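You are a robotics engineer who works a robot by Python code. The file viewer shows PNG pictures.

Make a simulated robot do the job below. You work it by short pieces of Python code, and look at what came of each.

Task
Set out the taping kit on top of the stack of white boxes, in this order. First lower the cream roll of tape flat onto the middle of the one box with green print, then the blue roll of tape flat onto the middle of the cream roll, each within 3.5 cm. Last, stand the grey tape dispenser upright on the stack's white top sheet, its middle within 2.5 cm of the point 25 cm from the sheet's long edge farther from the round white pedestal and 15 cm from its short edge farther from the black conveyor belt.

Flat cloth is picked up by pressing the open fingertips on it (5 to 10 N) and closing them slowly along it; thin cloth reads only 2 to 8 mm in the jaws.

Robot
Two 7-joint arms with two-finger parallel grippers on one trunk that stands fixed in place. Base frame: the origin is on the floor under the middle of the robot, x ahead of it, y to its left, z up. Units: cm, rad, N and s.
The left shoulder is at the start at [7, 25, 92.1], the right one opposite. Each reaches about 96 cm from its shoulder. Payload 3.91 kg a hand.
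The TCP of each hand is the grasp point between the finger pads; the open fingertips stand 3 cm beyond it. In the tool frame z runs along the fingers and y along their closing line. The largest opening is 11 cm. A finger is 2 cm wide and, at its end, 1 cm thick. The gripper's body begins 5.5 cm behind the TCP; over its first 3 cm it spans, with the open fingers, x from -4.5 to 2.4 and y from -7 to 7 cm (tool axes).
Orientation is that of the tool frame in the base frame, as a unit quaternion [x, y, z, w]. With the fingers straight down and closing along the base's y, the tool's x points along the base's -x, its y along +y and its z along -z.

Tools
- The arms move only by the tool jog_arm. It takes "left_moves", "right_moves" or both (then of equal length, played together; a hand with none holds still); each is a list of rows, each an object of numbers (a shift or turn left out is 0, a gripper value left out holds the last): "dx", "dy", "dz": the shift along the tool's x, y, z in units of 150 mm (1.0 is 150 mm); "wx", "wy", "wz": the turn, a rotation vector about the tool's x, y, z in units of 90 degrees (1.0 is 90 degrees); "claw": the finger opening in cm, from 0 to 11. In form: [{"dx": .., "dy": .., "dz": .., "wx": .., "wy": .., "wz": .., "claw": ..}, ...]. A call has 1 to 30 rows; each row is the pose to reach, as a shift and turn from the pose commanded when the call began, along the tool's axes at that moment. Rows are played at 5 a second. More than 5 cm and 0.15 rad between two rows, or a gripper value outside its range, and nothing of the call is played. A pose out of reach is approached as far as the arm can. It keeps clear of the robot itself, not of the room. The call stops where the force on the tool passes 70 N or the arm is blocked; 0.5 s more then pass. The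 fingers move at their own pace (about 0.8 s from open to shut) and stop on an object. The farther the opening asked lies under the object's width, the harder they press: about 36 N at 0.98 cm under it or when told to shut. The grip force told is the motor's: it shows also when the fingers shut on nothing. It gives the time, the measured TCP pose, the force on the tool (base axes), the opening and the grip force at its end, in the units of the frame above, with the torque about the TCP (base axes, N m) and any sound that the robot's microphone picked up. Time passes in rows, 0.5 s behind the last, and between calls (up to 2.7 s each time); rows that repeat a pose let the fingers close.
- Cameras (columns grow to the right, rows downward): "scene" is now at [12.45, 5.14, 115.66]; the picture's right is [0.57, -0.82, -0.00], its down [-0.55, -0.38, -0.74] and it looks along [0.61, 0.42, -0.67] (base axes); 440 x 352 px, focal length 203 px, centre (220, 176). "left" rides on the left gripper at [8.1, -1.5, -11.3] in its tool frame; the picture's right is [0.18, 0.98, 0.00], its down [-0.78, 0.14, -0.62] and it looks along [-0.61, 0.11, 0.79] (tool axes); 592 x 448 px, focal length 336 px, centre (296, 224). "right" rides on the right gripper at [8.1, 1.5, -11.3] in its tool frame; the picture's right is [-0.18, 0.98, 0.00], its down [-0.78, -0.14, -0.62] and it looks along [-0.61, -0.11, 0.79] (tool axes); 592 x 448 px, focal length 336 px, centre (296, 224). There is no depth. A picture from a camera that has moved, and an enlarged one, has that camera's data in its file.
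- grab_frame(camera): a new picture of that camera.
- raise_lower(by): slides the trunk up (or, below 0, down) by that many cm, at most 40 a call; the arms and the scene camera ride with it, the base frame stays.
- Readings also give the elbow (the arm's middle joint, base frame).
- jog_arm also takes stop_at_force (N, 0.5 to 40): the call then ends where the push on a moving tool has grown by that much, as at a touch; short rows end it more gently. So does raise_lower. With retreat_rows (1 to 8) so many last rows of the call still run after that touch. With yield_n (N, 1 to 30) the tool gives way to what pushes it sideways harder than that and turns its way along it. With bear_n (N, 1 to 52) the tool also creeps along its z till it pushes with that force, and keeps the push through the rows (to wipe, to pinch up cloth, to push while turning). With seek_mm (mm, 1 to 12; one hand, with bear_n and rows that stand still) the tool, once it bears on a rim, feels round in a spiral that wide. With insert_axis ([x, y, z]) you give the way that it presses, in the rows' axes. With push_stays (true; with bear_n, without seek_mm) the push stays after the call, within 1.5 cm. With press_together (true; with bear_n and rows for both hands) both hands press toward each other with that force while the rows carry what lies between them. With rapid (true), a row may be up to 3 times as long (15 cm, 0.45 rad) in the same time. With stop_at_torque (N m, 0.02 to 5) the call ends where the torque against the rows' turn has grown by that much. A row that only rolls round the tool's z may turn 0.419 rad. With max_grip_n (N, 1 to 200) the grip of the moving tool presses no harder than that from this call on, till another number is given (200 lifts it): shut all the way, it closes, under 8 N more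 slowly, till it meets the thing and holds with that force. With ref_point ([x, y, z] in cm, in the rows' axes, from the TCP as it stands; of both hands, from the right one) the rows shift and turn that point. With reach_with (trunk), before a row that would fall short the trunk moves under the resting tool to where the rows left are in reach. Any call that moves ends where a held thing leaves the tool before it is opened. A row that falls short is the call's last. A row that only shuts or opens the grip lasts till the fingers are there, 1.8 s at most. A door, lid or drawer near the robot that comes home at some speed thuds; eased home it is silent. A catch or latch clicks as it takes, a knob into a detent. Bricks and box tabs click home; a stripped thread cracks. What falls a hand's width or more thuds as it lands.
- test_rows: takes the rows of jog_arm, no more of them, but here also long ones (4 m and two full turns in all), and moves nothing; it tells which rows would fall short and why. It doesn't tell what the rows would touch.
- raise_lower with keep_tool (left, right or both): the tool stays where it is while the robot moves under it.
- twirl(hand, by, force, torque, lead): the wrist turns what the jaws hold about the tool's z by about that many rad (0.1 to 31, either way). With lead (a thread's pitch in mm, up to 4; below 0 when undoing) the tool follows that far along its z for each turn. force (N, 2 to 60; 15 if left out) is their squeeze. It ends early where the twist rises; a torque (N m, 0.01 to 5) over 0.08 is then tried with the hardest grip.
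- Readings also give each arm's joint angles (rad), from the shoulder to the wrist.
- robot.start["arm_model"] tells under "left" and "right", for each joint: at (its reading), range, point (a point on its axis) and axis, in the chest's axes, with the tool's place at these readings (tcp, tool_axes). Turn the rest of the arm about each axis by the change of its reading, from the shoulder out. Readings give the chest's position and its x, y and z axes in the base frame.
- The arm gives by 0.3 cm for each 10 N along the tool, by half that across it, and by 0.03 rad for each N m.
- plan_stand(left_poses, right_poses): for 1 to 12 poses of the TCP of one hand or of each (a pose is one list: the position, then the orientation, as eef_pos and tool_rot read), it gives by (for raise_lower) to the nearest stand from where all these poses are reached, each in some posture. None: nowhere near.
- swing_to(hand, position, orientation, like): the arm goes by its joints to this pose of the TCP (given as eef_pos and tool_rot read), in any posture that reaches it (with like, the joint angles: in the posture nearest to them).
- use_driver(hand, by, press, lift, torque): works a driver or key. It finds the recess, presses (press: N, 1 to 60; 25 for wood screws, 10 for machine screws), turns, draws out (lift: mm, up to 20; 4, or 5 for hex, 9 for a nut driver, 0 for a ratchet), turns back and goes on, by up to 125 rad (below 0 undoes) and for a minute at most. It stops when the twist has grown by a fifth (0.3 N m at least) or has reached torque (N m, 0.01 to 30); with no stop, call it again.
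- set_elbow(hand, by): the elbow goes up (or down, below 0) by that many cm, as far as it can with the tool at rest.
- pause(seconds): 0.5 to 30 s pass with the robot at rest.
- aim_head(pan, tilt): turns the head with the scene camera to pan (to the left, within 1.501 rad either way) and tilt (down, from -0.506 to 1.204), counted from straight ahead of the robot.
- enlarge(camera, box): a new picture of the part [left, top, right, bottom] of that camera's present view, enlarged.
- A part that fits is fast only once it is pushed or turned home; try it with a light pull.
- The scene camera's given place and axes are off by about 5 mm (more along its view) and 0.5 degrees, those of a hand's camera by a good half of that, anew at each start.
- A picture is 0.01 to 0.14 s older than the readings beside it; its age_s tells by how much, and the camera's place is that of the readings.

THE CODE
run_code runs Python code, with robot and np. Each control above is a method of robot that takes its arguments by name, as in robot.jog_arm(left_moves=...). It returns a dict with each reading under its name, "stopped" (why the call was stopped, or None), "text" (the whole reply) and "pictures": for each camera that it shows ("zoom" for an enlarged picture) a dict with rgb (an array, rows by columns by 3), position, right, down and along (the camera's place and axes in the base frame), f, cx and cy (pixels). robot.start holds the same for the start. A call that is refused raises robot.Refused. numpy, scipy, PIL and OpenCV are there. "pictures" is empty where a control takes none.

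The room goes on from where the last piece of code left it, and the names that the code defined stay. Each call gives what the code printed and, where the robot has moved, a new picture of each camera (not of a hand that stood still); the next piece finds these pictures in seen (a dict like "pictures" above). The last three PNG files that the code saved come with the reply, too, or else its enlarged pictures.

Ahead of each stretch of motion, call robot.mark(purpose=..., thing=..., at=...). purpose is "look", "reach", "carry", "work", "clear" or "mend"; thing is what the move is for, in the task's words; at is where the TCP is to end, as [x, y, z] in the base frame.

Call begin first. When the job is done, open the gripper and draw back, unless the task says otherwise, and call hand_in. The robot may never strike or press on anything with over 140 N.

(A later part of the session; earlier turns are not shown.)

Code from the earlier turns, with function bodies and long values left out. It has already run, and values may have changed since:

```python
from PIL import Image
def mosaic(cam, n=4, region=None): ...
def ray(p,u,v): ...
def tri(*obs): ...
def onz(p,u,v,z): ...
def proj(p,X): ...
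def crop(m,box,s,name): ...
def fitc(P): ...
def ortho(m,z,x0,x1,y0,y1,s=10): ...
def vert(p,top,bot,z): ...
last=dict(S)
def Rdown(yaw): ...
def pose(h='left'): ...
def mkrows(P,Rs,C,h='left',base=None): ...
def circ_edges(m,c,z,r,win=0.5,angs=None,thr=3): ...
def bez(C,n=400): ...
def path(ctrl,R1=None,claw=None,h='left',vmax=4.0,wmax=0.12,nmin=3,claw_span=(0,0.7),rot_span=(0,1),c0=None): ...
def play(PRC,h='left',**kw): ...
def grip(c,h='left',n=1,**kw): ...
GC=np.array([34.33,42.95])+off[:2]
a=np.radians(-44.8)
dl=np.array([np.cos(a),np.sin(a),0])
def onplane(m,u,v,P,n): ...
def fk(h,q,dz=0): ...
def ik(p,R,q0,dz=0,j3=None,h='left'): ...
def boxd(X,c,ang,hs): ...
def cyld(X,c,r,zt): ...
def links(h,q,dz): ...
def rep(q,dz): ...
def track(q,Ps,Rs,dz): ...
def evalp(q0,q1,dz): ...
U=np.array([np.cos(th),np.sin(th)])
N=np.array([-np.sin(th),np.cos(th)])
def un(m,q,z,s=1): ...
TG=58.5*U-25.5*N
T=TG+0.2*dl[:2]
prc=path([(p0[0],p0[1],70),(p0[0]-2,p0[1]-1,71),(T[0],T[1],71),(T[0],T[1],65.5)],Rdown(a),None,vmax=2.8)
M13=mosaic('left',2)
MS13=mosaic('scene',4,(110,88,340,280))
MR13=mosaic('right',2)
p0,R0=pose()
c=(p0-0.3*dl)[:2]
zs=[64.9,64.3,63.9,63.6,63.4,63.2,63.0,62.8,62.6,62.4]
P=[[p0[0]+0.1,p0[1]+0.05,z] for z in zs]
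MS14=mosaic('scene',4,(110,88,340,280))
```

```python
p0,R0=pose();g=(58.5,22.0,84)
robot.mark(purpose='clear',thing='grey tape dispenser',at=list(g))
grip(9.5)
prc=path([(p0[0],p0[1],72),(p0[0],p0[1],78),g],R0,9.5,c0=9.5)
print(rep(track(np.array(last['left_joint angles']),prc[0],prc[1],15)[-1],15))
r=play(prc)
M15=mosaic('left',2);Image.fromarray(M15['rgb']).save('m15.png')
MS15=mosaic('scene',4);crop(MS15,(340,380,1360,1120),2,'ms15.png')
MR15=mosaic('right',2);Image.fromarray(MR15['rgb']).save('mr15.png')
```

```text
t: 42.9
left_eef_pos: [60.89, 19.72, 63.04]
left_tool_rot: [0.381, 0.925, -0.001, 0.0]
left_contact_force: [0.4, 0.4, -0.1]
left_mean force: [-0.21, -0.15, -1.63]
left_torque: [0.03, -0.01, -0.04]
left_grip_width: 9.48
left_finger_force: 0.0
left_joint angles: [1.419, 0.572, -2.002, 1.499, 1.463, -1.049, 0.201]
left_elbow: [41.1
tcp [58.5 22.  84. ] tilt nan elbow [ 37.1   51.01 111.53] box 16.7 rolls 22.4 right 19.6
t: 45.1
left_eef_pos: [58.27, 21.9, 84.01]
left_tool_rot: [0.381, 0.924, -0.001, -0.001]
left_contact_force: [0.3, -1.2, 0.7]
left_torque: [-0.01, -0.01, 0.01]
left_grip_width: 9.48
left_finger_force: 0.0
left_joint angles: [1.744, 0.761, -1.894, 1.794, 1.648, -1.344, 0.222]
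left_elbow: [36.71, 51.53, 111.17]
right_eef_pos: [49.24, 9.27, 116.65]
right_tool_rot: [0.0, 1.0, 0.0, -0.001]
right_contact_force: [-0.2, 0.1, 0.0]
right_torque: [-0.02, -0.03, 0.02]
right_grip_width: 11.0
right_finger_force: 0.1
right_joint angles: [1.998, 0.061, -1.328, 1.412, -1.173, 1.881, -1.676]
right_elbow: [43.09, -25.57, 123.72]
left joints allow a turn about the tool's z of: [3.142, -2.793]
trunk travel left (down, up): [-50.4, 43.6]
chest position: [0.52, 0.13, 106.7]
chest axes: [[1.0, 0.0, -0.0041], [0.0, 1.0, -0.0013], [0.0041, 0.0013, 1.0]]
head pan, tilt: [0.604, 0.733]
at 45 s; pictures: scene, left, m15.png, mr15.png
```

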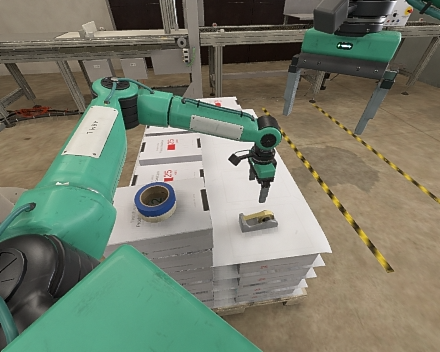

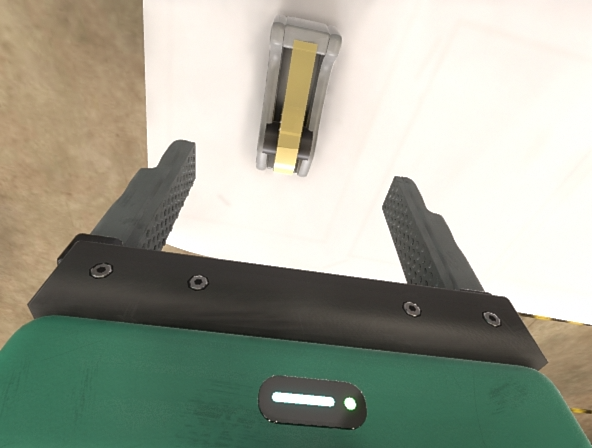

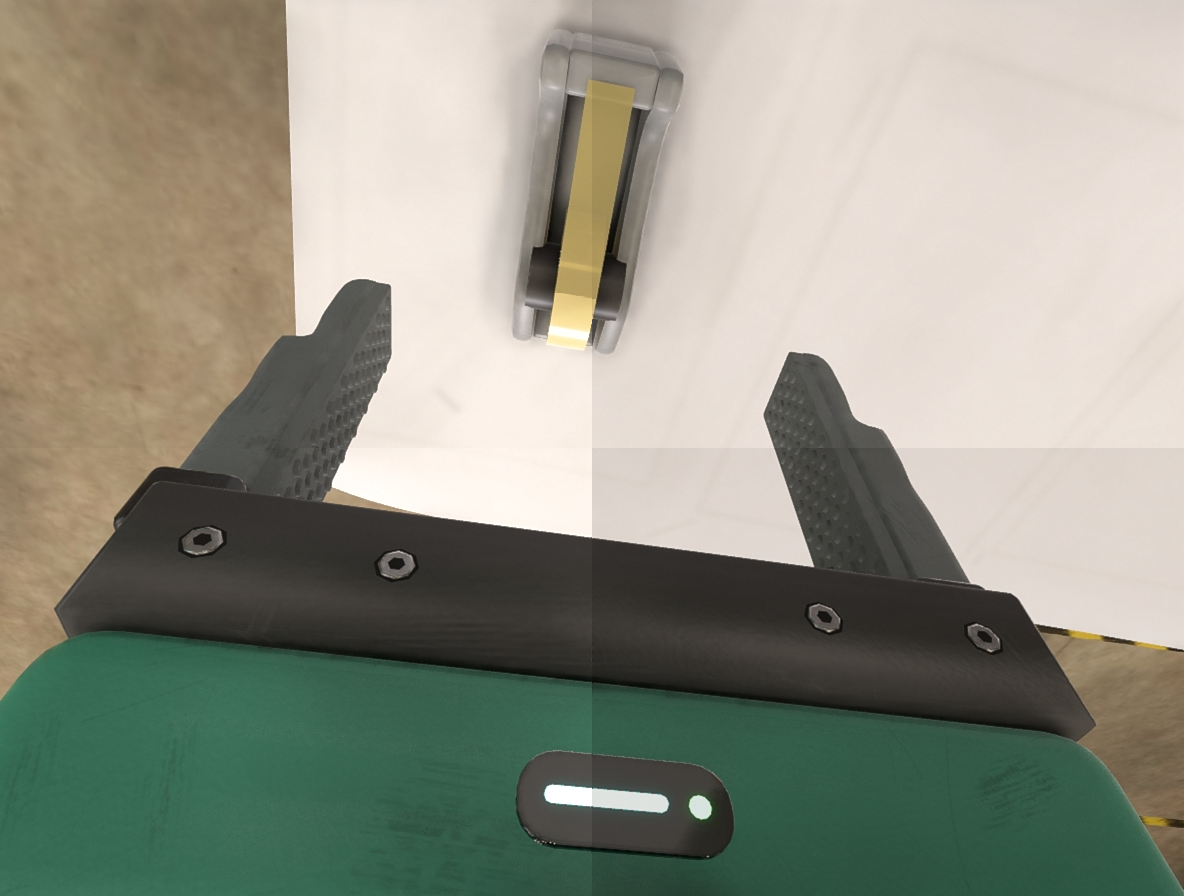

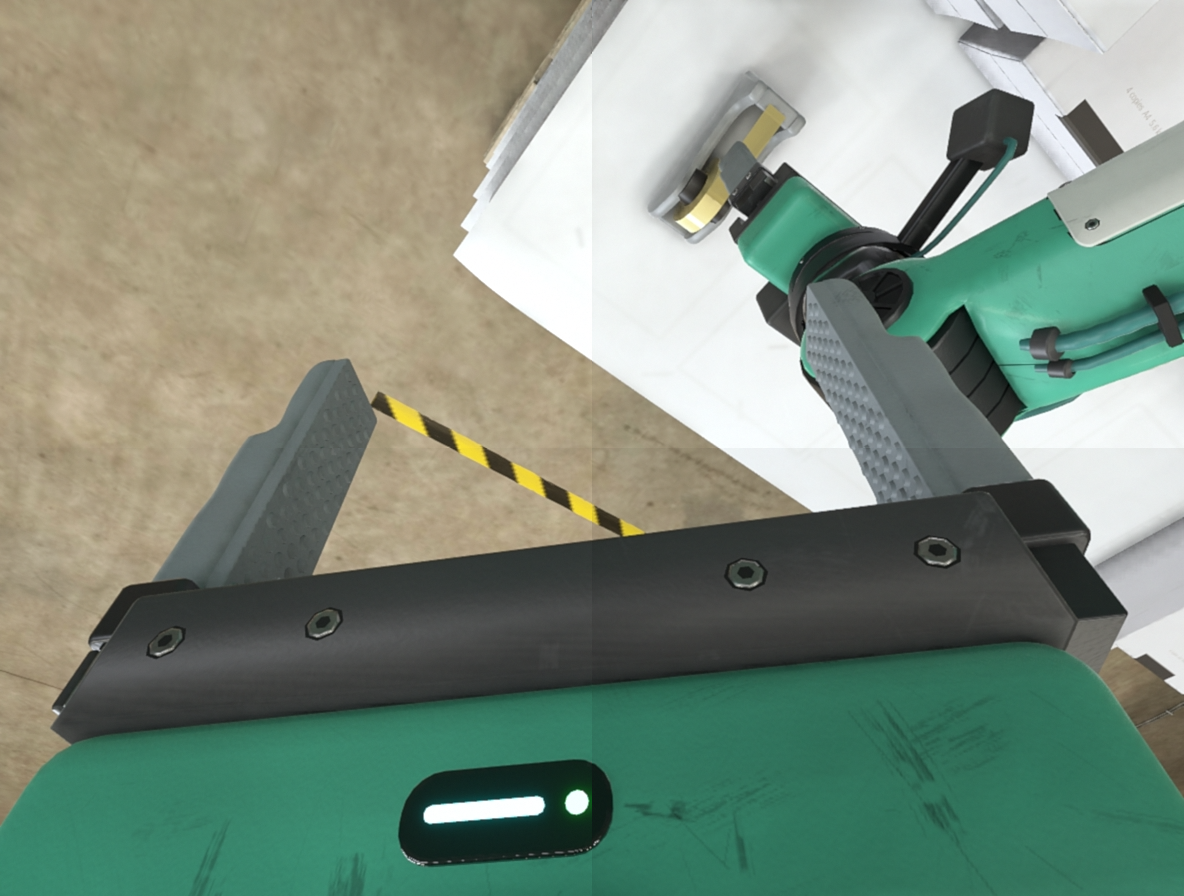

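```python
c=np.mean([un(M15,q,z) for q,z in [((549,28),60.4),((676,52),60.4),((512,337),62.6),((617,352),62.6)]],0)
ne=np.mean([un(M15,q,59.8)[0] for q in [(286,0),(296,335)]]);re=np.mean([un(M15,q,59.8)[1] for q in [(430,515),(1035,625)]])
print('dispenser from short edge',c[0]-ne,'from long edge',c[1]-re)
e=circ_edges(MS15,(34.2,42.8),87,5.6,0.7);print('blue',fitc([onz(MS15,*x,87) for x in e]),'box middle',GC)
crop(MS15,(340,560,1360,1120),1,'fin.png')
```

```text
dispenser from short edge 14.871246680171637 from long edge 25.073989683475133
blue (array([34.29, 42.84,  5.61]), np.float64(0.06001003606177182)) box middle [34.15 42.72]
at 45 s; pictures: fin.png
```

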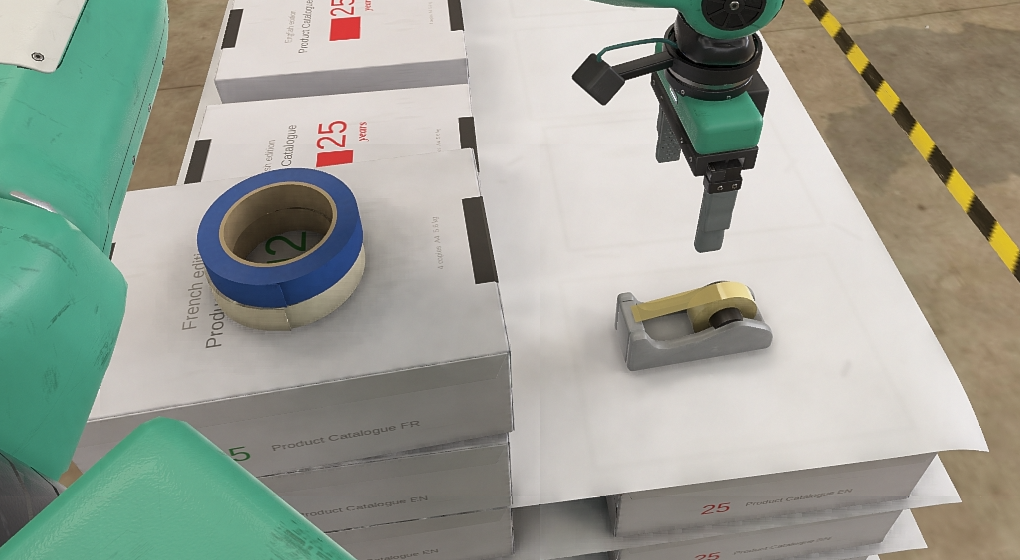

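Request:
hand_in()

```text
Handed in.
```

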